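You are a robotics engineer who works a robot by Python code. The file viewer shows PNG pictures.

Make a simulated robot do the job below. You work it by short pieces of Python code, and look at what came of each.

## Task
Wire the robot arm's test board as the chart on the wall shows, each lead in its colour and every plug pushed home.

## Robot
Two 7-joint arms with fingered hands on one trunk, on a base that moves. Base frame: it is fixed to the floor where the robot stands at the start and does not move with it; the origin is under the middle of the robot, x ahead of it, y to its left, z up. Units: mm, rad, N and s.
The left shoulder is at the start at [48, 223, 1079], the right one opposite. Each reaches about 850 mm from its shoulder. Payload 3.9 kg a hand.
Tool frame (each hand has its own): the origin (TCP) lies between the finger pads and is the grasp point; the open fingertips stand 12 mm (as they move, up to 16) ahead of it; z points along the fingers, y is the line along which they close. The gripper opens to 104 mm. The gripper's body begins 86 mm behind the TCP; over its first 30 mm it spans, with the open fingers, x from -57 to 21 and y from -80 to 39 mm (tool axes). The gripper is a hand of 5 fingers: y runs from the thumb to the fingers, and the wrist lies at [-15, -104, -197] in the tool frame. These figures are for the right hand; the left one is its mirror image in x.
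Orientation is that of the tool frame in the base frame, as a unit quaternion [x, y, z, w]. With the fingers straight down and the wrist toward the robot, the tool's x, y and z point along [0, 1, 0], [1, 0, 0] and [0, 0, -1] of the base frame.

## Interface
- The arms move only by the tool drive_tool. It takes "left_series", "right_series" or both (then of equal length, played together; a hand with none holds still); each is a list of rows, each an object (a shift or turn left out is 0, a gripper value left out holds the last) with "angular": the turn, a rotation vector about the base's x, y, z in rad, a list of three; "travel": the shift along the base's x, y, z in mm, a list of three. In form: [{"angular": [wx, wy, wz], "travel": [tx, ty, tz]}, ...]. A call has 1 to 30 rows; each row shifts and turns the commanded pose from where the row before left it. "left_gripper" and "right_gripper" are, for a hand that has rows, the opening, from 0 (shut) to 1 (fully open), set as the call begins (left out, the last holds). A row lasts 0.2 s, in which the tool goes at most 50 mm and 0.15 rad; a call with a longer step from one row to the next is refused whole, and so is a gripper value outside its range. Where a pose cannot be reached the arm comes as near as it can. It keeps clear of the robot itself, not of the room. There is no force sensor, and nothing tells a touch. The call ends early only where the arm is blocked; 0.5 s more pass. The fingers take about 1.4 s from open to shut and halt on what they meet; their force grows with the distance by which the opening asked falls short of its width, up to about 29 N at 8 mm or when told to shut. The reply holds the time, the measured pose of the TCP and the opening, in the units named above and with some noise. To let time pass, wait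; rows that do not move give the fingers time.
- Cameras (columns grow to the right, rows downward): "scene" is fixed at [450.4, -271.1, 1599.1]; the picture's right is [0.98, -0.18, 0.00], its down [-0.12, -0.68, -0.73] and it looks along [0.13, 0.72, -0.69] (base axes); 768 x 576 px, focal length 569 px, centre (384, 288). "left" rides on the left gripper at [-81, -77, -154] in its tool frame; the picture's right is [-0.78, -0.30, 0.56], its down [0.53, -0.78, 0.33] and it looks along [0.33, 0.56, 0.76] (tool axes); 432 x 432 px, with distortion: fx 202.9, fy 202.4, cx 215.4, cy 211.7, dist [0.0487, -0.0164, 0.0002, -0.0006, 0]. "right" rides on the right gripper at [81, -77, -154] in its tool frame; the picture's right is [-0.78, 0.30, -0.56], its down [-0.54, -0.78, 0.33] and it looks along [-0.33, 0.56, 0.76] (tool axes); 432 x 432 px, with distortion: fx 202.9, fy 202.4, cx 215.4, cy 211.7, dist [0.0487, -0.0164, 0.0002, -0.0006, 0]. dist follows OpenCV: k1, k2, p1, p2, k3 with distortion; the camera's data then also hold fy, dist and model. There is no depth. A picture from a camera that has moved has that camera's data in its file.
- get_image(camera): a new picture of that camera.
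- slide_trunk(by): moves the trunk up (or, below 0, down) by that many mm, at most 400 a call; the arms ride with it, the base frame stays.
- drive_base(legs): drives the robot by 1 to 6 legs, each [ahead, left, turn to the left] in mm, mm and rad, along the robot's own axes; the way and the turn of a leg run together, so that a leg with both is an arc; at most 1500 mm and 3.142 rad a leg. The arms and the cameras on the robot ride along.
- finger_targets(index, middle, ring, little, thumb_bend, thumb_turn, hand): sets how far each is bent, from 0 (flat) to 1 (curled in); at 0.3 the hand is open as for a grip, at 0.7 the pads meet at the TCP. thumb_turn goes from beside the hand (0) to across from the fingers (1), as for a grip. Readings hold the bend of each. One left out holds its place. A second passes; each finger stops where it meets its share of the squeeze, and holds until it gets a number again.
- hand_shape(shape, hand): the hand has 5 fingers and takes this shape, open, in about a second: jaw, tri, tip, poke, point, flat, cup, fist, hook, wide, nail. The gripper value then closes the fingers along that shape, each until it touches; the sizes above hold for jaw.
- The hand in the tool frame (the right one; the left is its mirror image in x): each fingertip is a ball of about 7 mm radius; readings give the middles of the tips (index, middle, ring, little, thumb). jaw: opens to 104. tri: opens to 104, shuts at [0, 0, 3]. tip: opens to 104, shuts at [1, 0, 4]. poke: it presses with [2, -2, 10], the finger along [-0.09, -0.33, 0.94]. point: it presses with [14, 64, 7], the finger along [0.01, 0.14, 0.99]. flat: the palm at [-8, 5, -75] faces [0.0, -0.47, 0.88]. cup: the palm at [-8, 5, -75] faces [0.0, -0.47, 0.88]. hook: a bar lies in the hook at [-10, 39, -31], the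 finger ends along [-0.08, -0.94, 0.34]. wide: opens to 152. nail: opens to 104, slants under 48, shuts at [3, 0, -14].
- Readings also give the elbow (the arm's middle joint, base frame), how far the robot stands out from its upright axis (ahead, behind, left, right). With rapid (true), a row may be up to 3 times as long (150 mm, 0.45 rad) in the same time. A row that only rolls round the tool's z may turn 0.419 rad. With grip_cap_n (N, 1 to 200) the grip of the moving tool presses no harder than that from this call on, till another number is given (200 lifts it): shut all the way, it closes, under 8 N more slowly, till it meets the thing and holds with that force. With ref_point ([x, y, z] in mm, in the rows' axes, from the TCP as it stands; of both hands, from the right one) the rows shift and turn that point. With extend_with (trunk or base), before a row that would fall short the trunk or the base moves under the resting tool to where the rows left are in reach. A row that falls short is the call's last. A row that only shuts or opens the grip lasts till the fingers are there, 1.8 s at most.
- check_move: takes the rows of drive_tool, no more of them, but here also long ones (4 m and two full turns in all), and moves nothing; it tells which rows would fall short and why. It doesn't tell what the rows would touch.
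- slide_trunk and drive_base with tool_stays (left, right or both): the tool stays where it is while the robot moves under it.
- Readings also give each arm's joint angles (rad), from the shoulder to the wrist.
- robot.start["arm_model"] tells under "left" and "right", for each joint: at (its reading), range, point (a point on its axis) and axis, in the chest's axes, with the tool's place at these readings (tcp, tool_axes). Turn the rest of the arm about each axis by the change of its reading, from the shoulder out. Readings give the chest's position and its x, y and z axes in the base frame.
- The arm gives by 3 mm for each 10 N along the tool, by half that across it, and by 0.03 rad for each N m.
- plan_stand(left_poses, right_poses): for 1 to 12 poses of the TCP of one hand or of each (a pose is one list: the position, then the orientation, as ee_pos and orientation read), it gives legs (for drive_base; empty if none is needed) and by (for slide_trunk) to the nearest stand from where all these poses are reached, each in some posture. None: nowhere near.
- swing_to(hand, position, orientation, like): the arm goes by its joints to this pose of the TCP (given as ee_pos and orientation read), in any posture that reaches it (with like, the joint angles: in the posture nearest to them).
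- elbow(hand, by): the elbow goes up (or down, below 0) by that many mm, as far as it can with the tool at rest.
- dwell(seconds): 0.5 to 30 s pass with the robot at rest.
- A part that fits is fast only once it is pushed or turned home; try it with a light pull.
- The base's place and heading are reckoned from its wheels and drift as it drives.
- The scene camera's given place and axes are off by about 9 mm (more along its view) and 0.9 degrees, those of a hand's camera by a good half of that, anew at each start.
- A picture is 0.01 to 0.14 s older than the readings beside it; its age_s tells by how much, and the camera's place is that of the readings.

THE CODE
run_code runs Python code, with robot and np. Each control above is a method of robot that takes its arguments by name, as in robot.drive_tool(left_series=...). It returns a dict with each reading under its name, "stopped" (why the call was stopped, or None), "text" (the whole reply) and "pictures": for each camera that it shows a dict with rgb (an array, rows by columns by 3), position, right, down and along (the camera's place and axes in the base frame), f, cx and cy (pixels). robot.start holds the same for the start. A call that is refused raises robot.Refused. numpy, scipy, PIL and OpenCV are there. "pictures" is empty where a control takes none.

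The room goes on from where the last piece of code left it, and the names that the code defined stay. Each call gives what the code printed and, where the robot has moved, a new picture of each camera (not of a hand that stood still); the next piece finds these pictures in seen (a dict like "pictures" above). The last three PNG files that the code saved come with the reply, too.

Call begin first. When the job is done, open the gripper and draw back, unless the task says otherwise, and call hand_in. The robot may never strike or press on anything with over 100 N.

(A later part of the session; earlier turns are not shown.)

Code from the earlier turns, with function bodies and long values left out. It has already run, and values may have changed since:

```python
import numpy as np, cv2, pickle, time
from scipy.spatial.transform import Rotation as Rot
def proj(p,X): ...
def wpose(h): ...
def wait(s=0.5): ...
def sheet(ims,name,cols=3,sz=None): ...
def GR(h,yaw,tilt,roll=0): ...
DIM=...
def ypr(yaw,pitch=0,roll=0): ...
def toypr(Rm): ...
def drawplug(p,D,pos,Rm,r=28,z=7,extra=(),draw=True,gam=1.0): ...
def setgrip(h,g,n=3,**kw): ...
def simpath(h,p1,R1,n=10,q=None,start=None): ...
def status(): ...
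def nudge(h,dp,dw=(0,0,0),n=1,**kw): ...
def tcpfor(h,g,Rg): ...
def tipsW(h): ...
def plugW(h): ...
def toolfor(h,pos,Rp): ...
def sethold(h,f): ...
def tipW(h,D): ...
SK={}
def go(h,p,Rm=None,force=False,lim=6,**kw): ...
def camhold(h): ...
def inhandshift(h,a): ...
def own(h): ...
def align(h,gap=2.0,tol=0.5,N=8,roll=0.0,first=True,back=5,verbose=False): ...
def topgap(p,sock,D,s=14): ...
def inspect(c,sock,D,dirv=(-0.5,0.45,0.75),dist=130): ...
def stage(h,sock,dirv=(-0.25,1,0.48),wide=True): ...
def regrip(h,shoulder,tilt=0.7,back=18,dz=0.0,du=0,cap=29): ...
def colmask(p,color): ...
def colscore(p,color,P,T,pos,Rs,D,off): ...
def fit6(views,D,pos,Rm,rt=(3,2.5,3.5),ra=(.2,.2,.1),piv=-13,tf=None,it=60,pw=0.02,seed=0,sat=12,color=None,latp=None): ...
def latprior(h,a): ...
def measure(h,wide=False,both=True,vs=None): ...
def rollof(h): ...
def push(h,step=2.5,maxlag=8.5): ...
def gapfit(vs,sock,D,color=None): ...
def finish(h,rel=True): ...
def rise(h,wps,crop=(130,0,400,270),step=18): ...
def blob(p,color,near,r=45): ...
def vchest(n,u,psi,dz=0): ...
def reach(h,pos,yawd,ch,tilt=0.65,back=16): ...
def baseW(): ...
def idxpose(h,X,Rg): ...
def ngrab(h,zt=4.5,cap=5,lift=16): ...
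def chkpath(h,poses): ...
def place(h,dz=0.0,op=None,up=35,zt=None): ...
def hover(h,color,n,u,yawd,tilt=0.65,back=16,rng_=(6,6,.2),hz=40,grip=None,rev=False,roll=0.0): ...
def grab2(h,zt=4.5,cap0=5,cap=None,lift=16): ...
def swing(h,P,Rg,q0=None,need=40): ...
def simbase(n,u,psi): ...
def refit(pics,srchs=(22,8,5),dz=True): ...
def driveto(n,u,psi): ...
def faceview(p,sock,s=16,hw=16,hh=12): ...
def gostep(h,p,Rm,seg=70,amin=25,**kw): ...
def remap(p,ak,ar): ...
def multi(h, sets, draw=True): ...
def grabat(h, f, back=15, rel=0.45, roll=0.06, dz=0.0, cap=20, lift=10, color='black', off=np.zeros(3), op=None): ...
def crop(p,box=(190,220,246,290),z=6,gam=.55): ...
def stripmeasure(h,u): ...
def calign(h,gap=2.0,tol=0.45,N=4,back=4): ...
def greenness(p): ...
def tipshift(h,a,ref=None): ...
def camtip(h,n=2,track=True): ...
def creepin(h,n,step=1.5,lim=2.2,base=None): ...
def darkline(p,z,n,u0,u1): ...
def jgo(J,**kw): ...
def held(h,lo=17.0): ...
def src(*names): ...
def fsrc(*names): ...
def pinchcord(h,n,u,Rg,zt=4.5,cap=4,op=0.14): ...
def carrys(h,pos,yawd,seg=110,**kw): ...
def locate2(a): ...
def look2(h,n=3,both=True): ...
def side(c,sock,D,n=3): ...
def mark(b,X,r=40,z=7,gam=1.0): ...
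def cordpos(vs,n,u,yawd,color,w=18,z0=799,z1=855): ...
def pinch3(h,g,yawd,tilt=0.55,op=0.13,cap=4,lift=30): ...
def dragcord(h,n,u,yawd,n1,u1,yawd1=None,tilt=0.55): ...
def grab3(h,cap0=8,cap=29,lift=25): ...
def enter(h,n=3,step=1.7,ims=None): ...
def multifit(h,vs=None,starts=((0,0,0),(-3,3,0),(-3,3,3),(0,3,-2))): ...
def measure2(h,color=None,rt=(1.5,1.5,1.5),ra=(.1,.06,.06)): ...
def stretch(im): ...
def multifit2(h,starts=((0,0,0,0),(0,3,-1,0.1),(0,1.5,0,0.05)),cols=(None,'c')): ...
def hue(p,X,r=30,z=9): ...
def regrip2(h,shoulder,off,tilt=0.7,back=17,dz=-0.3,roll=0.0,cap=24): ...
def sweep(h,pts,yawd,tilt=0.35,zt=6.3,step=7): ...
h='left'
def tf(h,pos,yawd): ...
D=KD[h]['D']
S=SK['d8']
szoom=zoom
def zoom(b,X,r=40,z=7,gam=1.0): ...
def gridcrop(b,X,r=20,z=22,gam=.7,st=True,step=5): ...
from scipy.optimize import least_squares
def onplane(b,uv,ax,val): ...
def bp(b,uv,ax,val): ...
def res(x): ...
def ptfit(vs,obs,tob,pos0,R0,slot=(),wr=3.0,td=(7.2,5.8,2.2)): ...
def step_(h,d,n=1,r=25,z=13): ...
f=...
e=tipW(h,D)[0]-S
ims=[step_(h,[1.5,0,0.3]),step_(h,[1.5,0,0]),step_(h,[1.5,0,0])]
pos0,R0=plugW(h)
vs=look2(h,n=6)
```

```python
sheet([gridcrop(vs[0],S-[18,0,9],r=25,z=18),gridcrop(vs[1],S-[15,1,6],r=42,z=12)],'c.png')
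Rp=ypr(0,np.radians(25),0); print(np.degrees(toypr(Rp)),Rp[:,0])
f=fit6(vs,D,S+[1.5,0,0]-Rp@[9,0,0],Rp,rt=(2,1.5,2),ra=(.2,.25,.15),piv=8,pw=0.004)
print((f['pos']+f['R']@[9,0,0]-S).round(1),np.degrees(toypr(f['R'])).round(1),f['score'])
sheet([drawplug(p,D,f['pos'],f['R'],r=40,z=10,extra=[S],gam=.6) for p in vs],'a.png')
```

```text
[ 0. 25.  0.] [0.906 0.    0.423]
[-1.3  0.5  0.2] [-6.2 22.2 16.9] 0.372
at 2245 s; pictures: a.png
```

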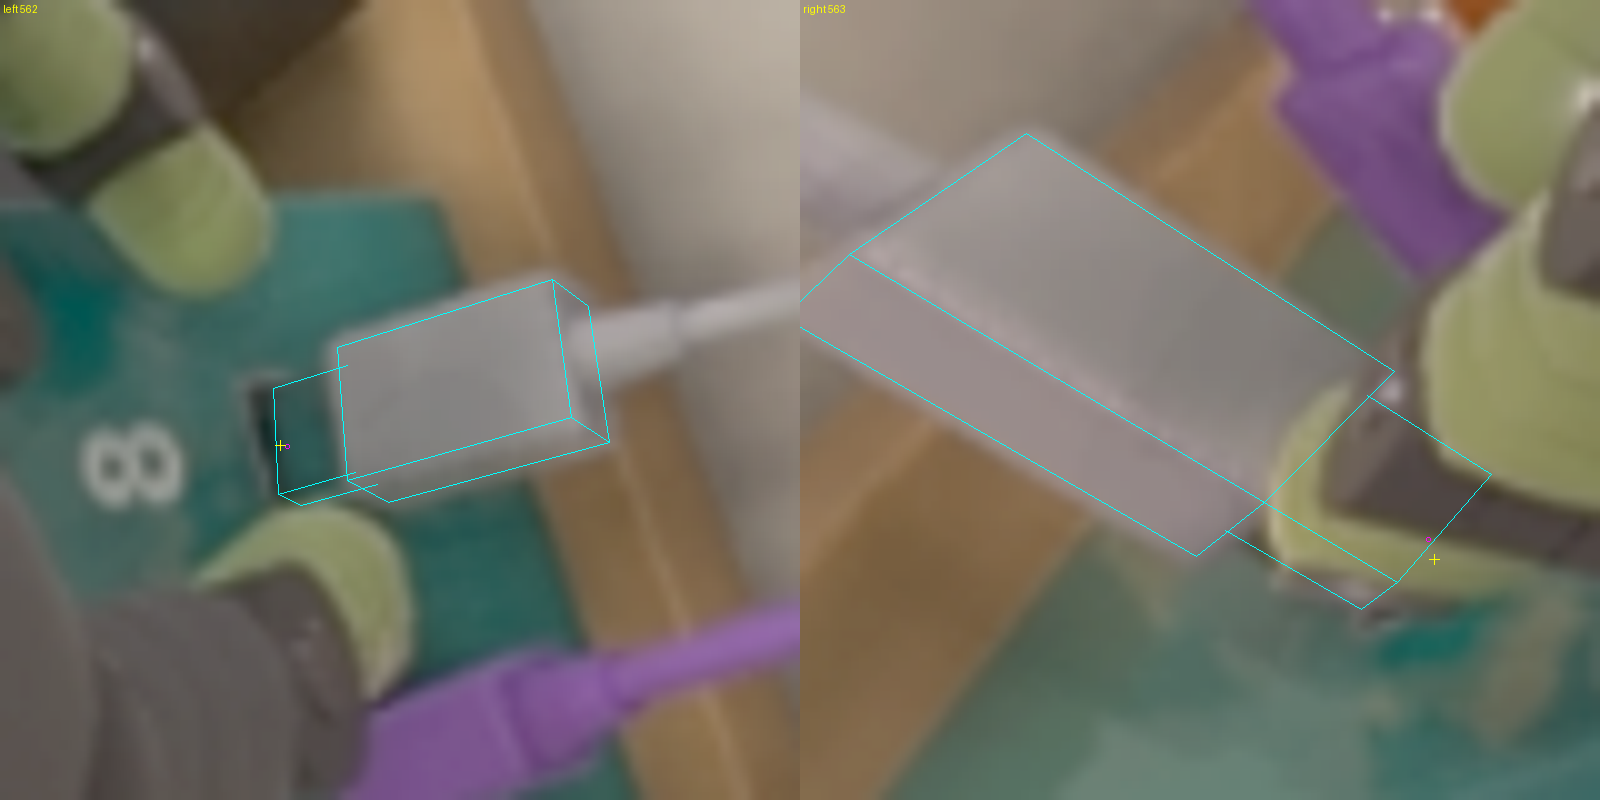

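```python
for nm in ['latprior','camhold','fromview','pinch','tcpfor','GR','sethold']:
    try: fsrc(nm)
    except Exception as e: print(e)
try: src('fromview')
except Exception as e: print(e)
print(vs[0].keys())
```

```text
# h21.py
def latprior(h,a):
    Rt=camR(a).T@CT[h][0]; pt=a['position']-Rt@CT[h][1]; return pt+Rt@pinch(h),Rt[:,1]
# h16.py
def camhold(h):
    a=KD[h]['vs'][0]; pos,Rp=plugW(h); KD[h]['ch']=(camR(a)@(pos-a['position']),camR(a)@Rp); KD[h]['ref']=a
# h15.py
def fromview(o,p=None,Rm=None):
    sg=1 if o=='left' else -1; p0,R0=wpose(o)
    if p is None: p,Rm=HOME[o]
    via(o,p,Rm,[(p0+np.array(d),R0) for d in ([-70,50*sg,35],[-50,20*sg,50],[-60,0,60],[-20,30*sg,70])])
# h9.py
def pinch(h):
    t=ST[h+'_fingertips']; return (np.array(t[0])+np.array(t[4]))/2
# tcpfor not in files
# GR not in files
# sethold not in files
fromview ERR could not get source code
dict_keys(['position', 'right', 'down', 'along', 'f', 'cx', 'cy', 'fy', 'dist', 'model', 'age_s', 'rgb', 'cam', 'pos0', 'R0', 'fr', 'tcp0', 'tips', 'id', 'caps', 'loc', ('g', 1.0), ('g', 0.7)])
at 2245 s; pictures: none, as the robot has not moved
```

```python
off=latprior(h,vs[0])[0]-tipsW(h).mean(0); print('off',off.round(1), tipsW(h).round(1))
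fh=dict(pos=f['pos'],R=ypr(np.radians(-6),np.radians(22),np.radians(10)),D=D)
Rg=fh['R']@GR(h,0,0.58,-0.03); g=f['pos']+f['R']@[-15,0,0]-off; print('g',g.round(1))
print(simpath(h,tcpfor(h,g+fh['R'][:,2]*12,Rg),Rg)); print(simpath(h,tcpfor(h,g,Rg),Rg))
print(np.degrees(Rot.from_matrix(Rg@wpose(h)[1].T).as_rotvec()).round(1))
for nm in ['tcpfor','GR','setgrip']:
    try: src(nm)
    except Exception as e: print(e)
```

```text
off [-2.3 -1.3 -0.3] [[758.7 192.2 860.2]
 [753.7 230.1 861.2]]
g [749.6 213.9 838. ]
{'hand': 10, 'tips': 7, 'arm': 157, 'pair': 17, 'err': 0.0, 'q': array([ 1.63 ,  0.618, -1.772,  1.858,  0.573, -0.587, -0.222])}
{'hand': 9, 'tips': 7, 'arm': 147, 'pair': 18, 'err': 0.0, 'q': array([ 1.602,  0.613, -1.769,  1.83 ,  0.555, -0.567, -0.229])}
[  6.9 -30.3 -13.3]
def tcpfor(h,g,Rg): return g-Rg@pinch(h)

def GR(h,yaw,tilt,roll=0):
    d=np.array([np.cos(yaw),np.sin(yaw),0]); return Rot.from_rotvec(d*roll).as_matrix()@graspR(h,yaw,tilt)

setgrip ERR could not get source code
at 2245 s; pictures: none, as the robot has not moved
```

```python
setgrip(h,(D['W']+7)/104,3)
up=f['R'][:,2]
go(h,tcpfor(h,g+up*19,Rg),Rg,step=6,astep=.06,lim=0); wait(0.5)
vs=look2(h,n=3); off=latprior(h,vs[0])[0]-tipsW(h).mean(0); print('off',off.round(1))
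f=fit6(vs,D,f['pos'],f['R'],rt=(2,1.5,2),ra=(.12,.12,.1),piv=8,pw=0.004)
print((f['pos']+f['R']@[9,0,0]-S).round(1),np.degrees(toypr(f['R'])).round(1),f['score'])
print('tips in plug',((tipsW(h)+off-f['pos'])@f['R']).round(1))
sheet([drawplug(p,D,f['pos'],f['R'],r=40,z=10,extra=[S]+list(tipsW(h)+off),gam=.6) for p in vs],'a.png'); status()
```

```text
left loc (6, 1.66, 0.09); right loc (15, 1.16, 0.09); off [-0.6 -1.4 -0.8]
[-0.8  0.7  0.2] [-3.5 22.3 13.9] 0.389
tips in plug [[-15.1 -17.7  20.9]
 [-14.8  17.2  17.5]]
left [737.8 208.  857.3] q [ 1.64  0.6  -1.77  1.87  0.6  -0.61 -0.22] elb [ 484.  581. 1063.] w 19.7 clr hand 39 arm 164
right [835.1 211.9 946. ] q [ 1.3   0.37 -1.03  1.06  2.4  -0.74 -1.95] elb [ 495. -140.  970.] w 15.2 clr hand 24 arm 74
at 2249 s; pictures: scene, left, a.png
```

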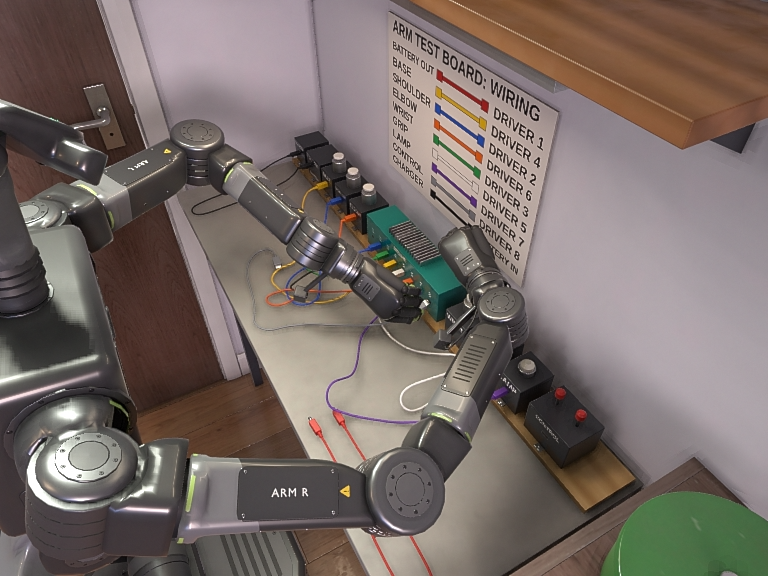

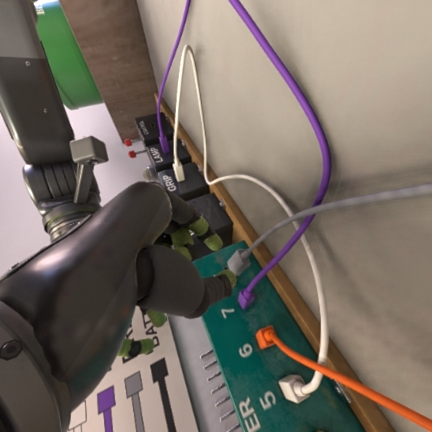

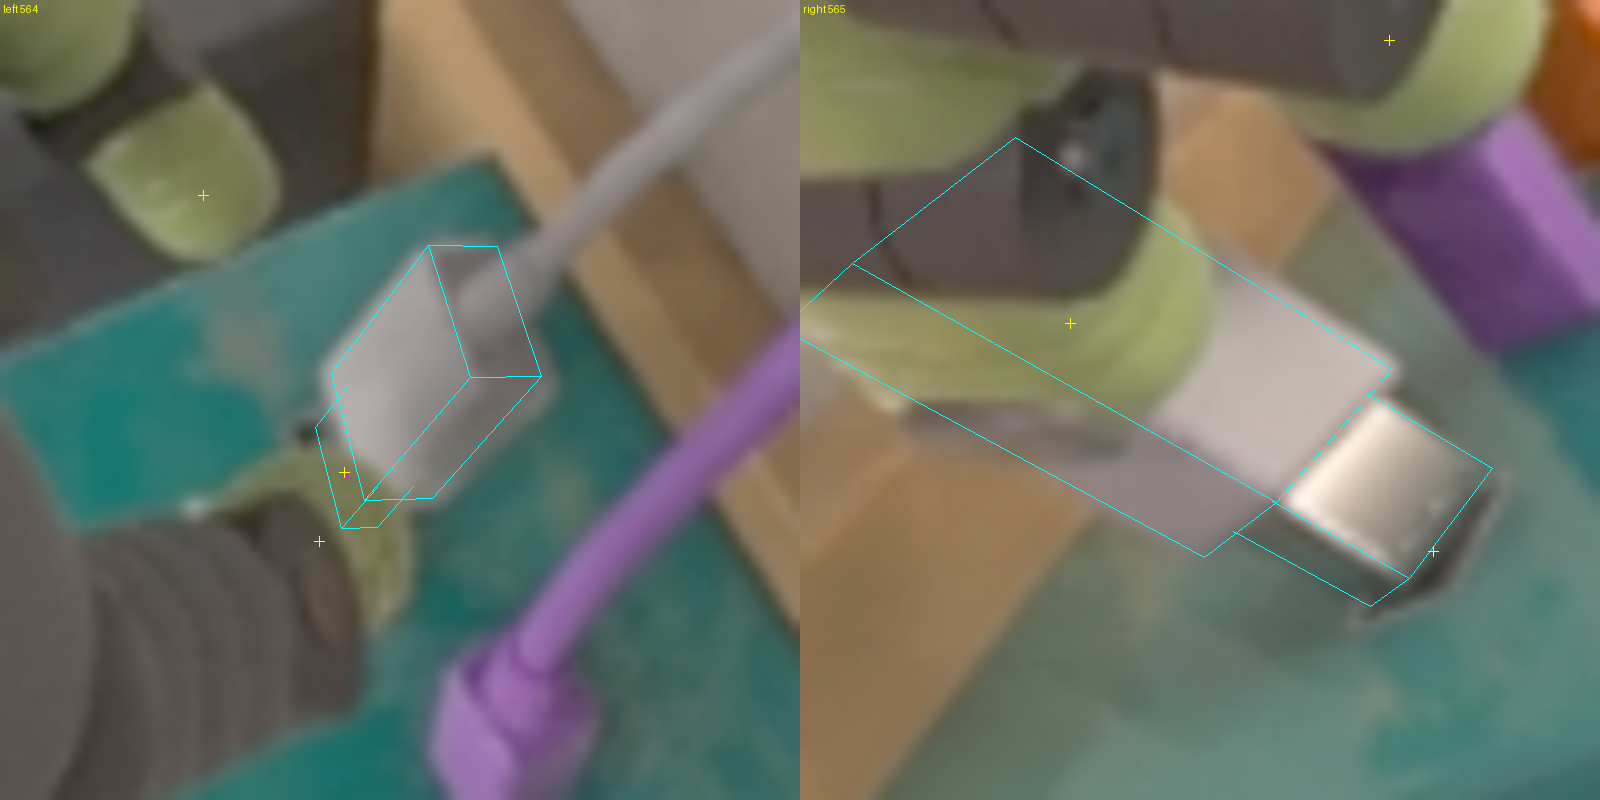

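```python
g=f['pos']+f['R']@[-15,0,-0.5]-off; up=f['R'][:,2]
t=tipsW(h).mean(0); nudge(h,(g+up*6-t),n=4); wait(0.5); t=tipsW(h).mean(0); print('in plug',((tipsW(h)+off-f['pos'])@f['R']).round(1))
nudge(h,(g-t)*0.9,n=3); wait(0.5); print('in plug',((tipsW(h)+off-f['pos'])@f['R']).round(1))
vs=look2(h,n=3); off=latprior(h,vs[0])[0]-tipsW(h).mean(0); print('off',off.round(1),((tipsW(h)+off-f['pos'])@f['R']).round(1))
sheet([drawplug(p,D,f['pos'],f['R'],r=40,z=10,extra=[S]+list(tipsW(h)+off),gam=.6) for p in vs],'a.png')
```

```text
in plug [[-14.5 -18.5   5.7]
 [-14.2  16.3   2.3]]
in plug [[-15.3 -17.6   2.2]
 [-14.9  16.3   0.1]]
left loc (4, 1.78, 0.06); right loc (16, 1.08, 0.08); off [-1.2 -1.1  0.5] [[-15.4 -17.    3.5]
 [-14.9  16.9   1.4]]
at 2252 s; pictures: scene, left, a.png
```

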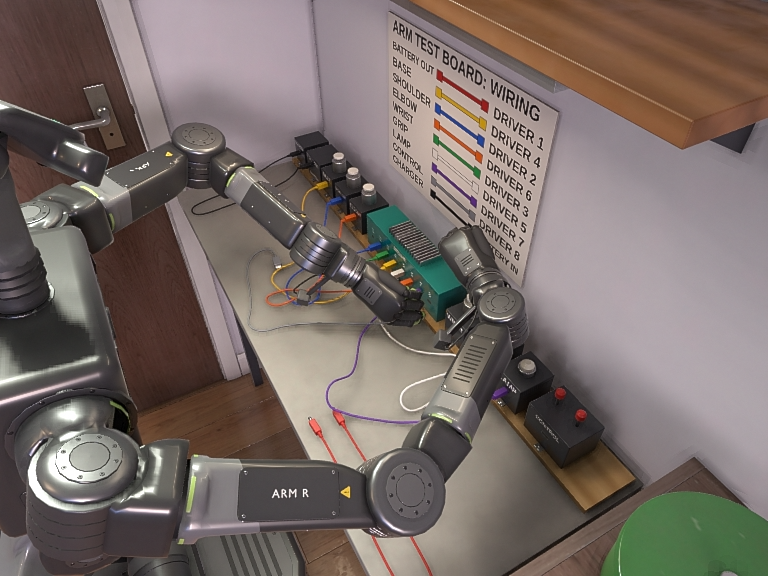

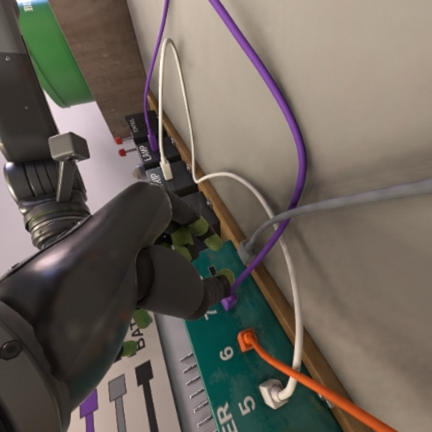

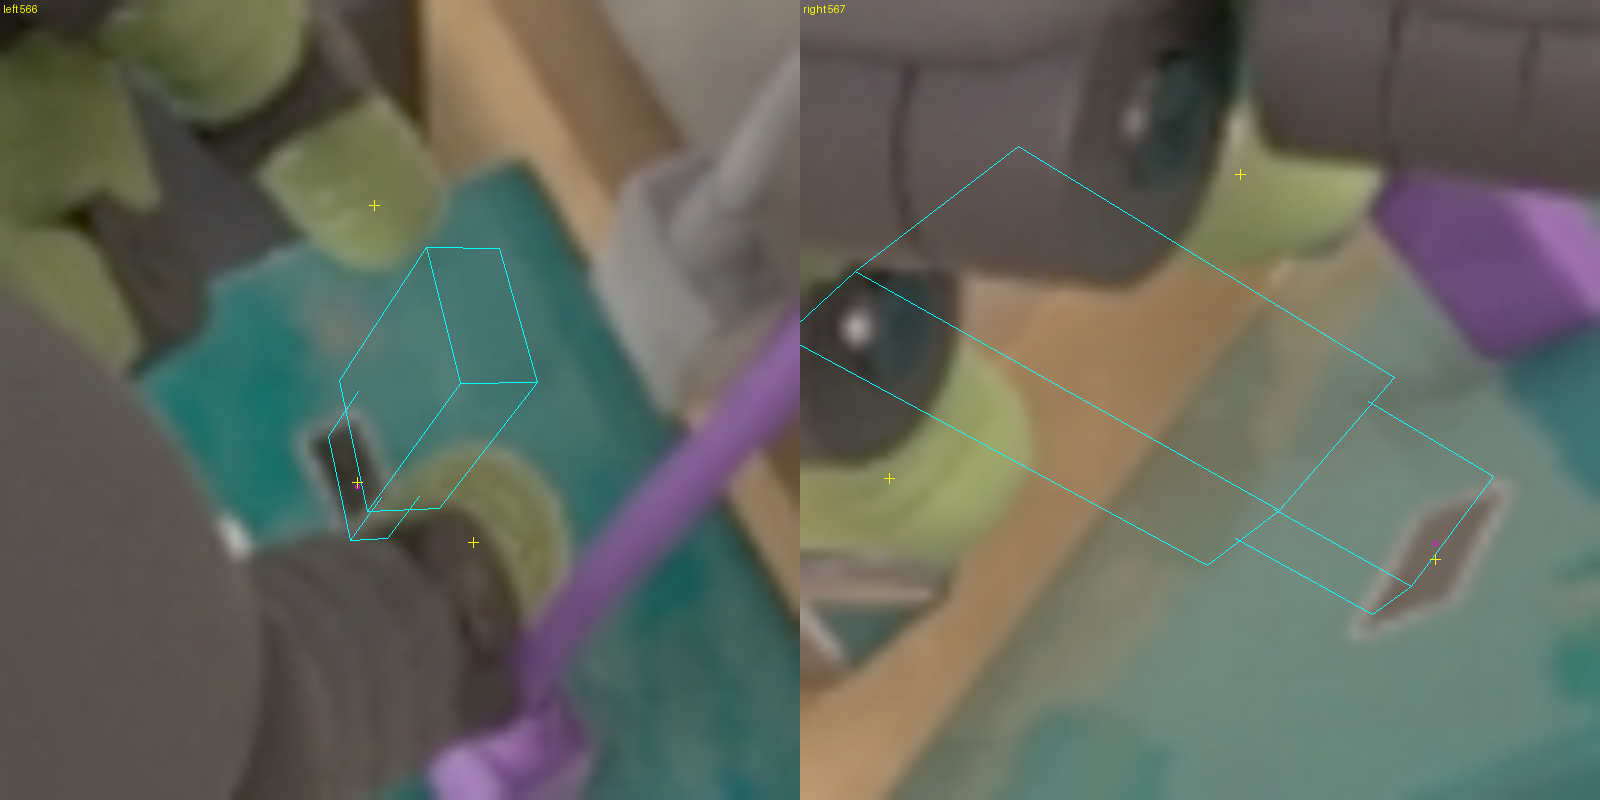

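```python
nudge(h,[-10,0,22],n=4); wait(0.6)
vs=look2(h,n=4); off=latprior(h,vs[0])[0]-tipsW(h).mean(0); print('off',off.round(1))
X=np.array([745,205,817.])
sheet([gridcrop(vs[0],X,r=36,z=12),gridcrop(vs[1],X,r=40,z=11)],'a.png')
```

```text
left loc (7, 2.15, 0.11); right loc (16, 1.17, 0.09); off [-0.3 -1.9 -1.6]
at 2254 s; pictures: scene, left, a.png
```

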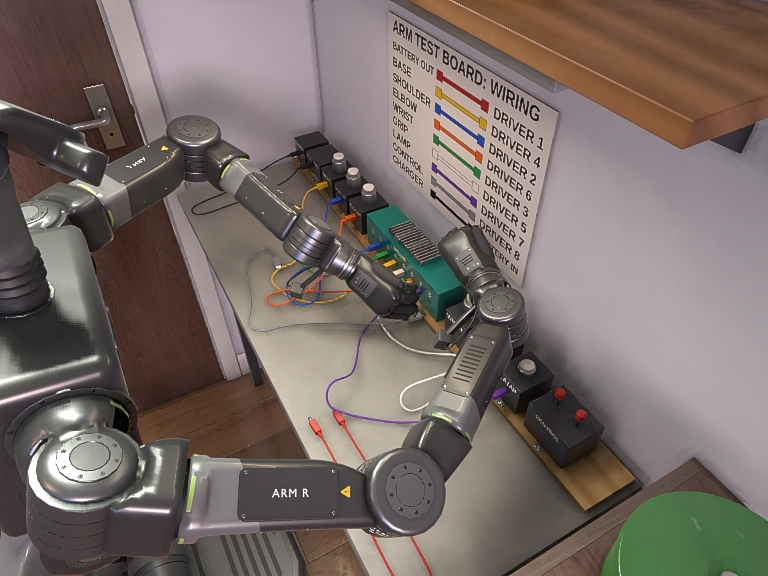

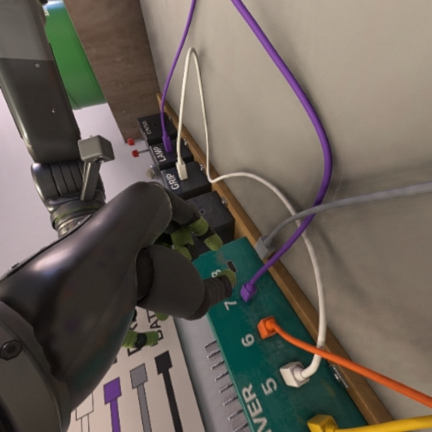

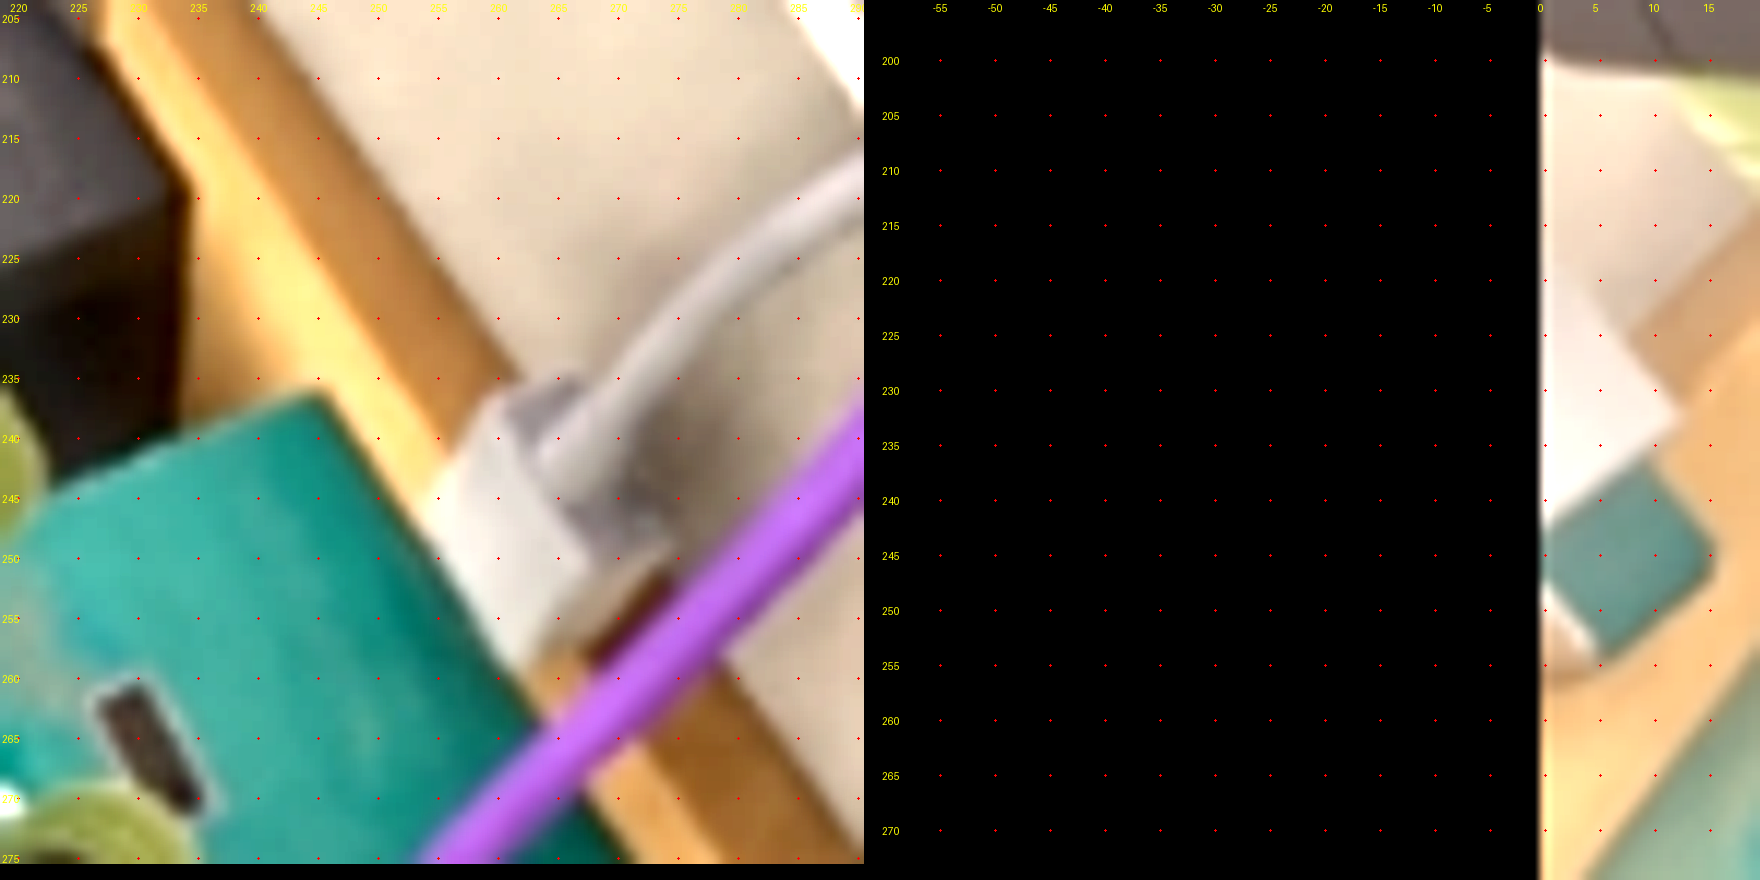

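```python
v0,v1=vs
Rg=GR(h,0,0.62,-0.03); g=np.array([735,207,850.])
print(simpath(h,tcpfor(h,g,Rg),Rg))
go(h,tcpfor(h,g,Rg),Rg,step=8,astep=.07,lim=0); wait(0.6)
vs=look2(h,n=4); off=latprior(h,vs[0])[0]-tipsW(h).mean(0); print('off',off.round(1))
best=None
for pt in (0,8,16):
  for n0 in (755,759):
    Rp=ypr(0,np.radians(pt),0)
    f_=fit6([v0,vs[0],vs[1]],D,np.array([n0,207,816.]),Rp,rt=(3,3,3),ra=(.2,.2,.15),piv=-8,pw=0.003)
    print(f_['pos'].round(1),np.degrees(toypr(f_['R'])).round(1),f_['score'])
    if best is None or f_['score']>best['score']: best=f_
f=best
sheet([drawplug(p,D,f['pos'],f['R'],r=32,z=10,gam=.6) for p in (v0,vs[0],vs[1])],'a.png')
```

```text
{'hand': 25, 'tips': 26, 'arm': 172, 'pair': 42, 'err': 0.0, 'q': array([ 1.798,  0.579, -1.878,  1.732,  1.247, -0.453, -0.39 ])}
left loc (2, 0.0, 0.0); right loc (16, 1.12, 0.08); off [-0.4 -1.1  0.3]
[753.9 211.  817.8] [ 11.7 -15.1   3.9] 0.258
[761.7 209.3 814.9] [ 12.6 -14.3   7.5] 0.251
[755.5 212.3 815.2] [ 9.1 -2.9  2.6] 0.24
[761.9 211.2 812.4] [ 6.3  0.3 -2.7] 0.201
[756.1 212.4 814.9] [ 9.8  0.4 -1. ] 0.227
[762.2 210.8 812.1] [ 7.7  0.3 -3.1] 0.197
at 2256 s; pictures: scene, left, a.png
```

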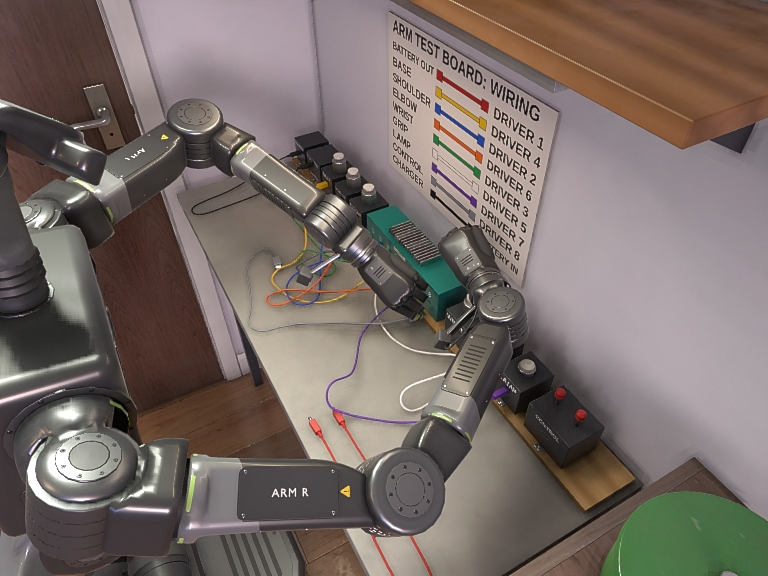

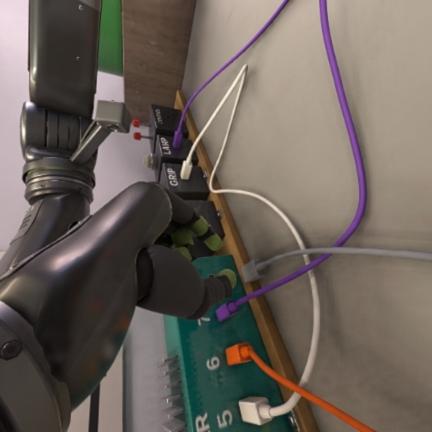

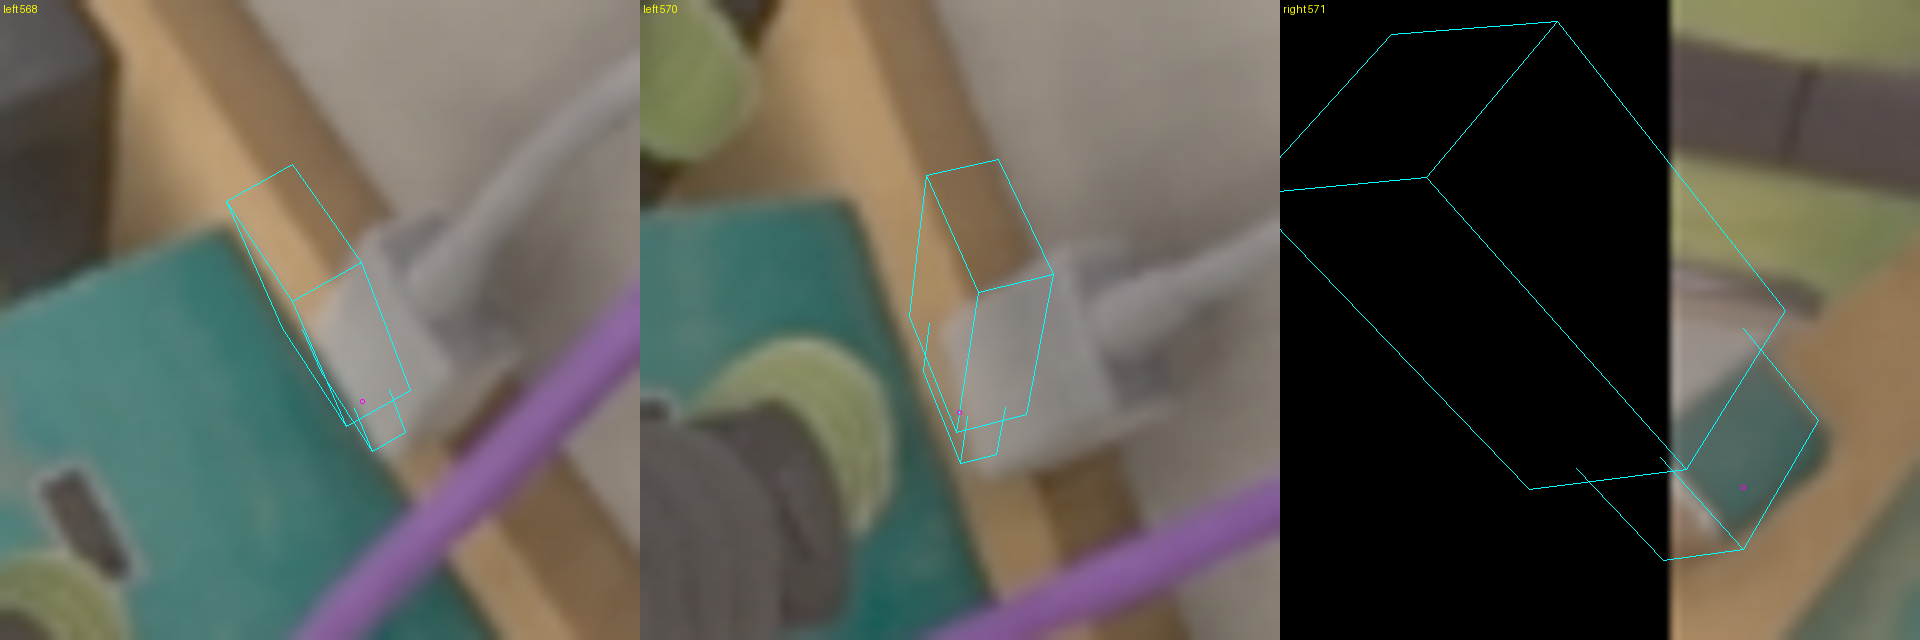

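```python
def cpx(p,pos,R,r,z,xy):
    uv=proj(p,pos+R@[-6,0,0]); return np.array([int(uv[0])-r,int(uv[1])-r])+np.array(xy)/z-.5
c=lambda xy:cpx(vs[0],f['pos'],f['R'],32,10,xy)
V=[v0,vs[0],vs[1]]
ob=[(0,(259.5,236.3),(-1,-1,1)),(0,(267.7,250.3),(-1,1,1)),(0,(274.5,248.5),(-1,1,-1)),(0,(266.8,234.5),(-1,-1,-1)),(0,(261.3,259),(0,1,1)),
(1,c((422,255)),(-1,-1,1)),(1,c((473,415)),(-1,1,1)),(1,c((540,410)),(-1,1,-1)),(1,c((488,245)),(-1,-1,-1)),(1,c((300,325)),(0,-1,1)),(1,c((340,478)),(0,1,1)),(2,(12.3,232.5),(0,1,1))]
tb=[(2,(15.7,244.7),(1,1,1)),(2,(5,254),(1,-1,1))]
def bodyfit(V,ob,tb,p0,a0,dims=(24,7,3.8),wd=1.0):
    def res(x):
        R=ypr(*x[3:6]); r=[]
        for v,uv,sg in ob: r+=list(proj(V[v],x[:3]+R@(np.array(sg)*x[6:9]))-uv)
        for v,uv,sg in tb: r+=list(proj(V[v],x[:3]+R@(np.array(sg)*[7.8,5.8,2.2]))-uv)
        return np.r_[r,(x[6:9]-dims)*wd*np.array([.7,1,1]),(x[3:6]-a0)*1.0]
    o=least_squares(res,np.r_[p0,a0,dims]); x=o.x; print(x[:3].round(1),np.degrees(x[3:6]).round(1),x[6:].round(1),'rms %.2f'%np.sqrt(np.mean(o.fun**2)))
    return dict(pos=x[:3],R=ypr(*x[3:6]),D=D)
f=bodyfit(V,ob,tb,[757,210,814],np.array([0,0.3,0]))
sheet([drawplug(p,D,f['pos'],f['R'],r=32,z=10,gam=.6) for p in V],'a.png'); print('pinch spot',(f['pos']+f['R']@[-15,0,0]).round(1),'rear',(f['pos']+f['R']@[-24,0,0]).round(1))
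```

```text
[755.3 213.9 815. ] [-8.9  1.6  1.3] [23.9  7.5  3.8] rms 0.36
pinch spot [740.5 216.2 814.5] rear [731.6 217.6 814.3]
at 2256 s; pictures: a.png
```

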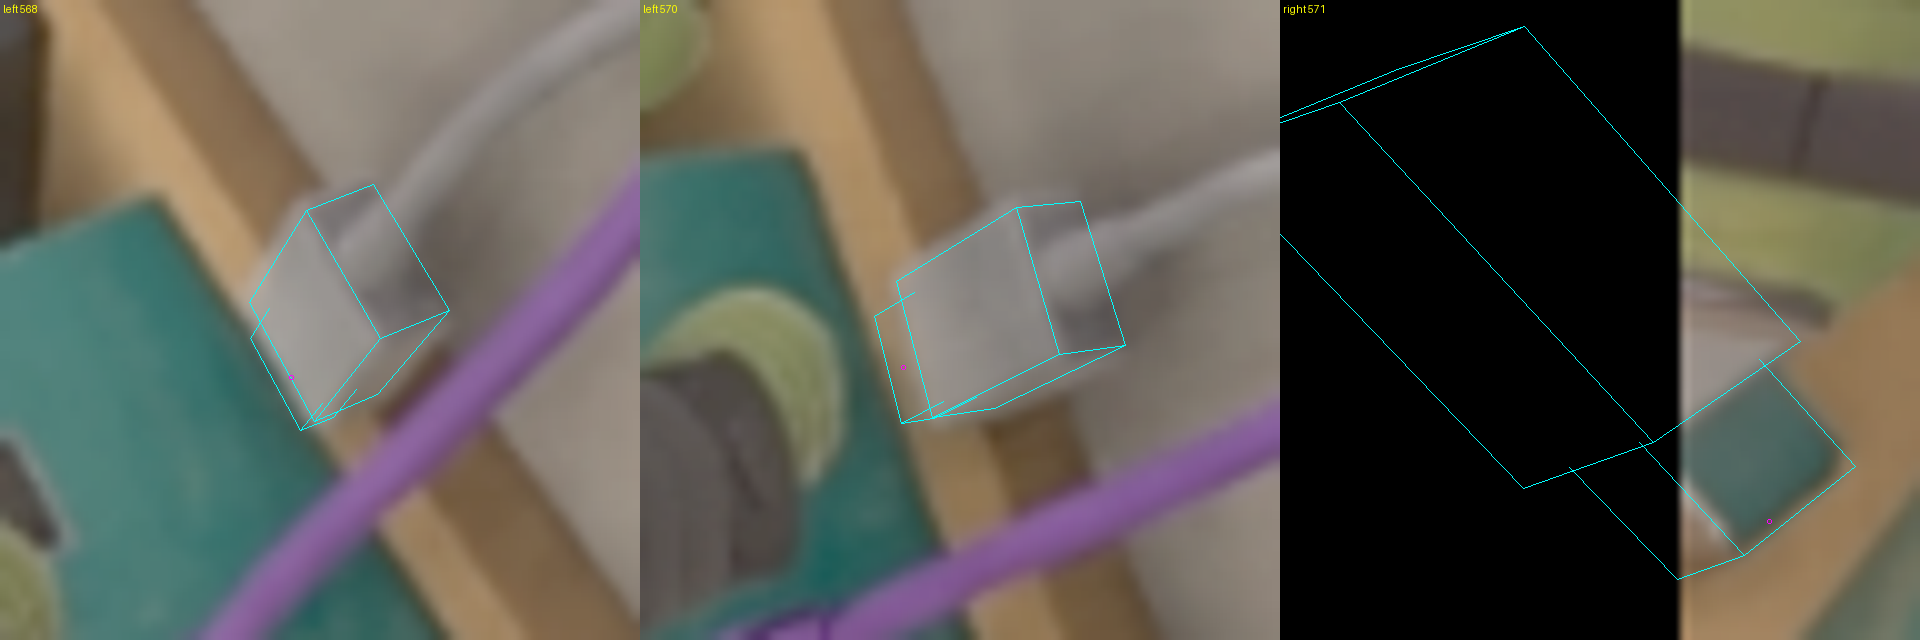

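```python
print(D); D['W']=15.0; D['H']=7.7
for k_ in D:
    print(k_,D[k_])
setgrip(h,(D['W']+7)/104,3)
Rg=ypr(np.radians(-9),0,0.06)@GR(h,0,0.66,-0.02); g=f['pos']+f['R']@[-15,0,-0.5]-off; up=np.array([0,0,1.])
print(simpath(h,tcpfor(h,g,Rg),Rg))
go(h,tcpfor(h,g+[-2,-4,20],Rg),Rg,step=6,astep=.06,lim=0)
t=tipsW(h).mean(0); nudge(h,g+[0,-1,10]-t,n=4); wait(0.6)
vs=look2(h,n=4); print('off',(latprior(h,vs[0])[0]-tipsW(h).mean(0)).round(1)); print('in plug',((tipsW(h)+off-f['pos'])@f['R']).round(1))
sheet([drawplug(p,D,f['pos'],f['R'],r=40,z=10,extra=list(tipsW(h)+off),gam=.6) for p in vs],'a.png')
```

```text
{'L': 24, 'W': 13.6, 'H': 7.4, 'P': 9, 'pw': 11, 'ph': 4}
L 24
W 15.0
H 7.7
P 9
pw 11
ph 4
{'hand': 14, 'tips': 5, 'arm': 167, 'pair': 47, 'err': 0.001, 'q': array([ 1.77 ,  0.563, -1.963,  1.646,  1.519, -0.354, -0.841])}
left loc None; right loc (16, 1.11, 0.07); off [0.3 0.6 0.5]
in plug [[-14.6 -23.9  14.1]
 [-13.6  11.7  15.8]]
at 2260 s; pictures: scene, left, a.png
```

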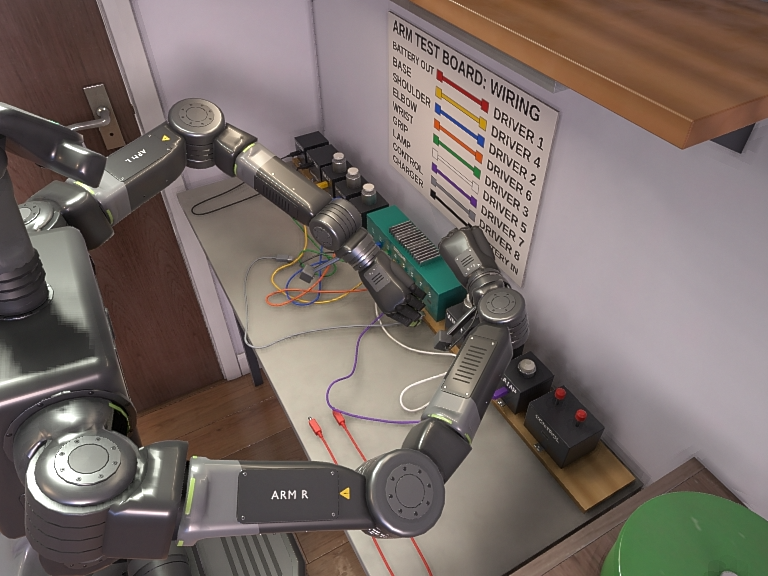

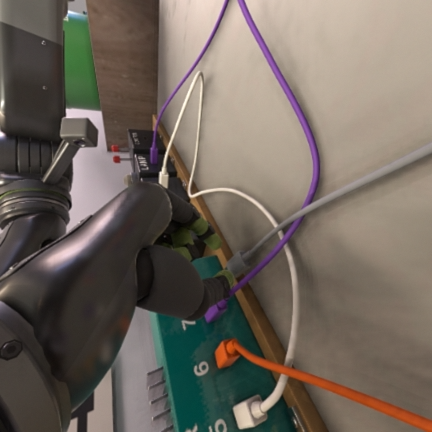

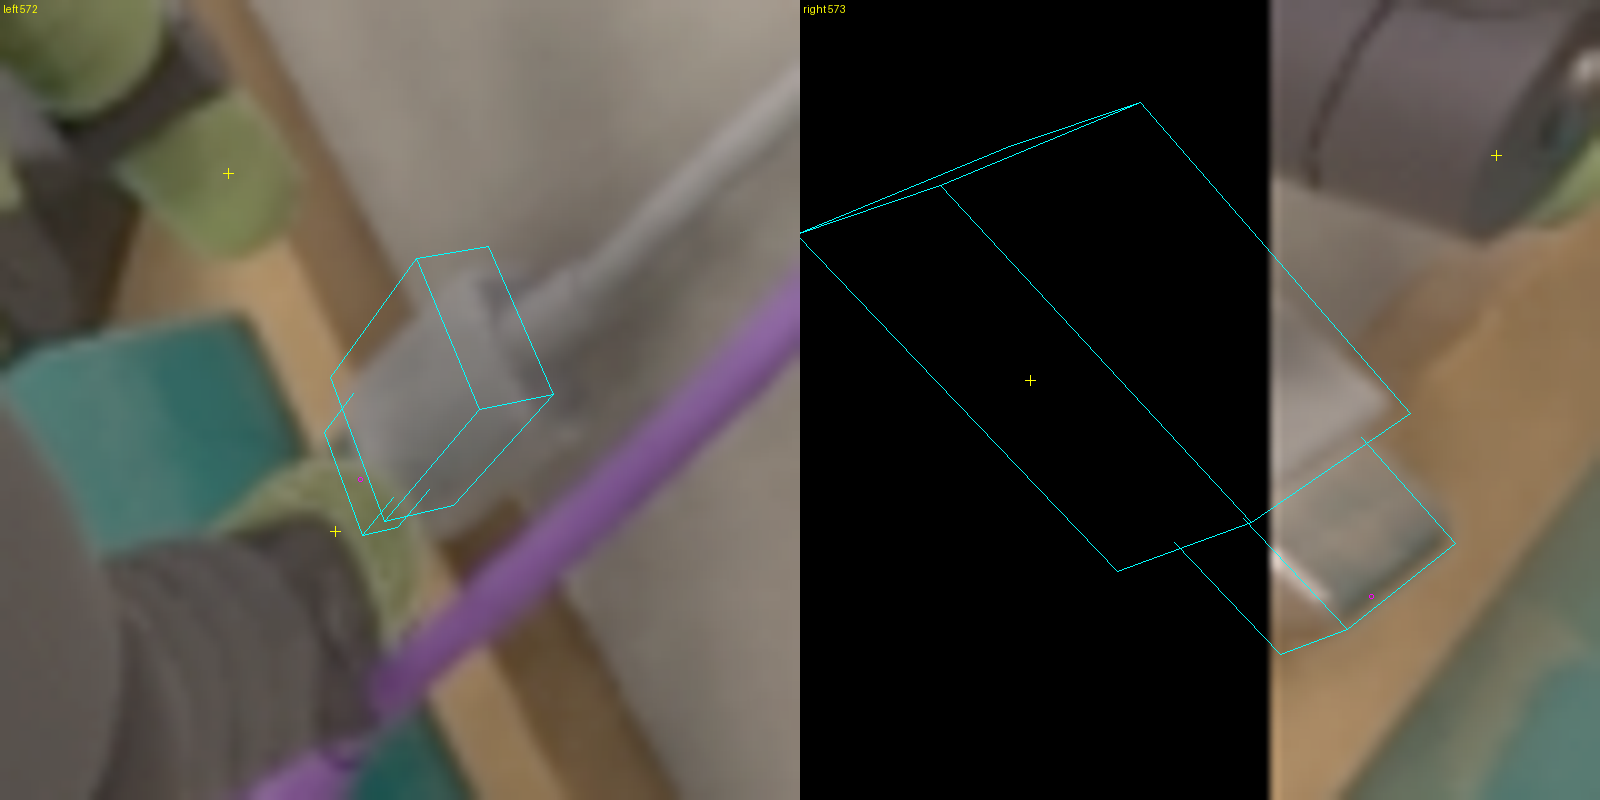

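```python
nudge(h,[-14,-6,28],n=4); wait(0.6); status()
vs=look2(h,n=4)
gp=gapfit([vs[1]],'d7',DIM['barrel'],'purple')
sheet([drawplug(vs[1],DIM['barrel'],SK['d7'],ypr(0),r=40,z=10,gam=.7),drawplug(vs[0],D,f['pos'],f['R'],r=40,z=10,gam=.6)],'a.png')
szoom((200,200,460,380),4,name='b.png')
```

```text
left [724.1 211.1 852.6] q [ 1.86  0.58 -1.95  1.74  1.47 -0.41 -0.72] elb [ 484.  576. 1112.] w 23.8 clr hand 39 arm 196
right [835.5 211.5 944.5] q [ 1.31  0.37 -1.03  1.06  2.4  -0.74 -1.94] elb [ 498. -141.  967.] w 15.2 clr hand 23 arm 73
left loc (3, 2.33, 0.09); right loc (16, 1.75, 0.09); d7 gap 1.8 [  0.9  -3.7 -21.2] 0.647
at 2262 s; pictures: scene, left, a.png, b.png
```

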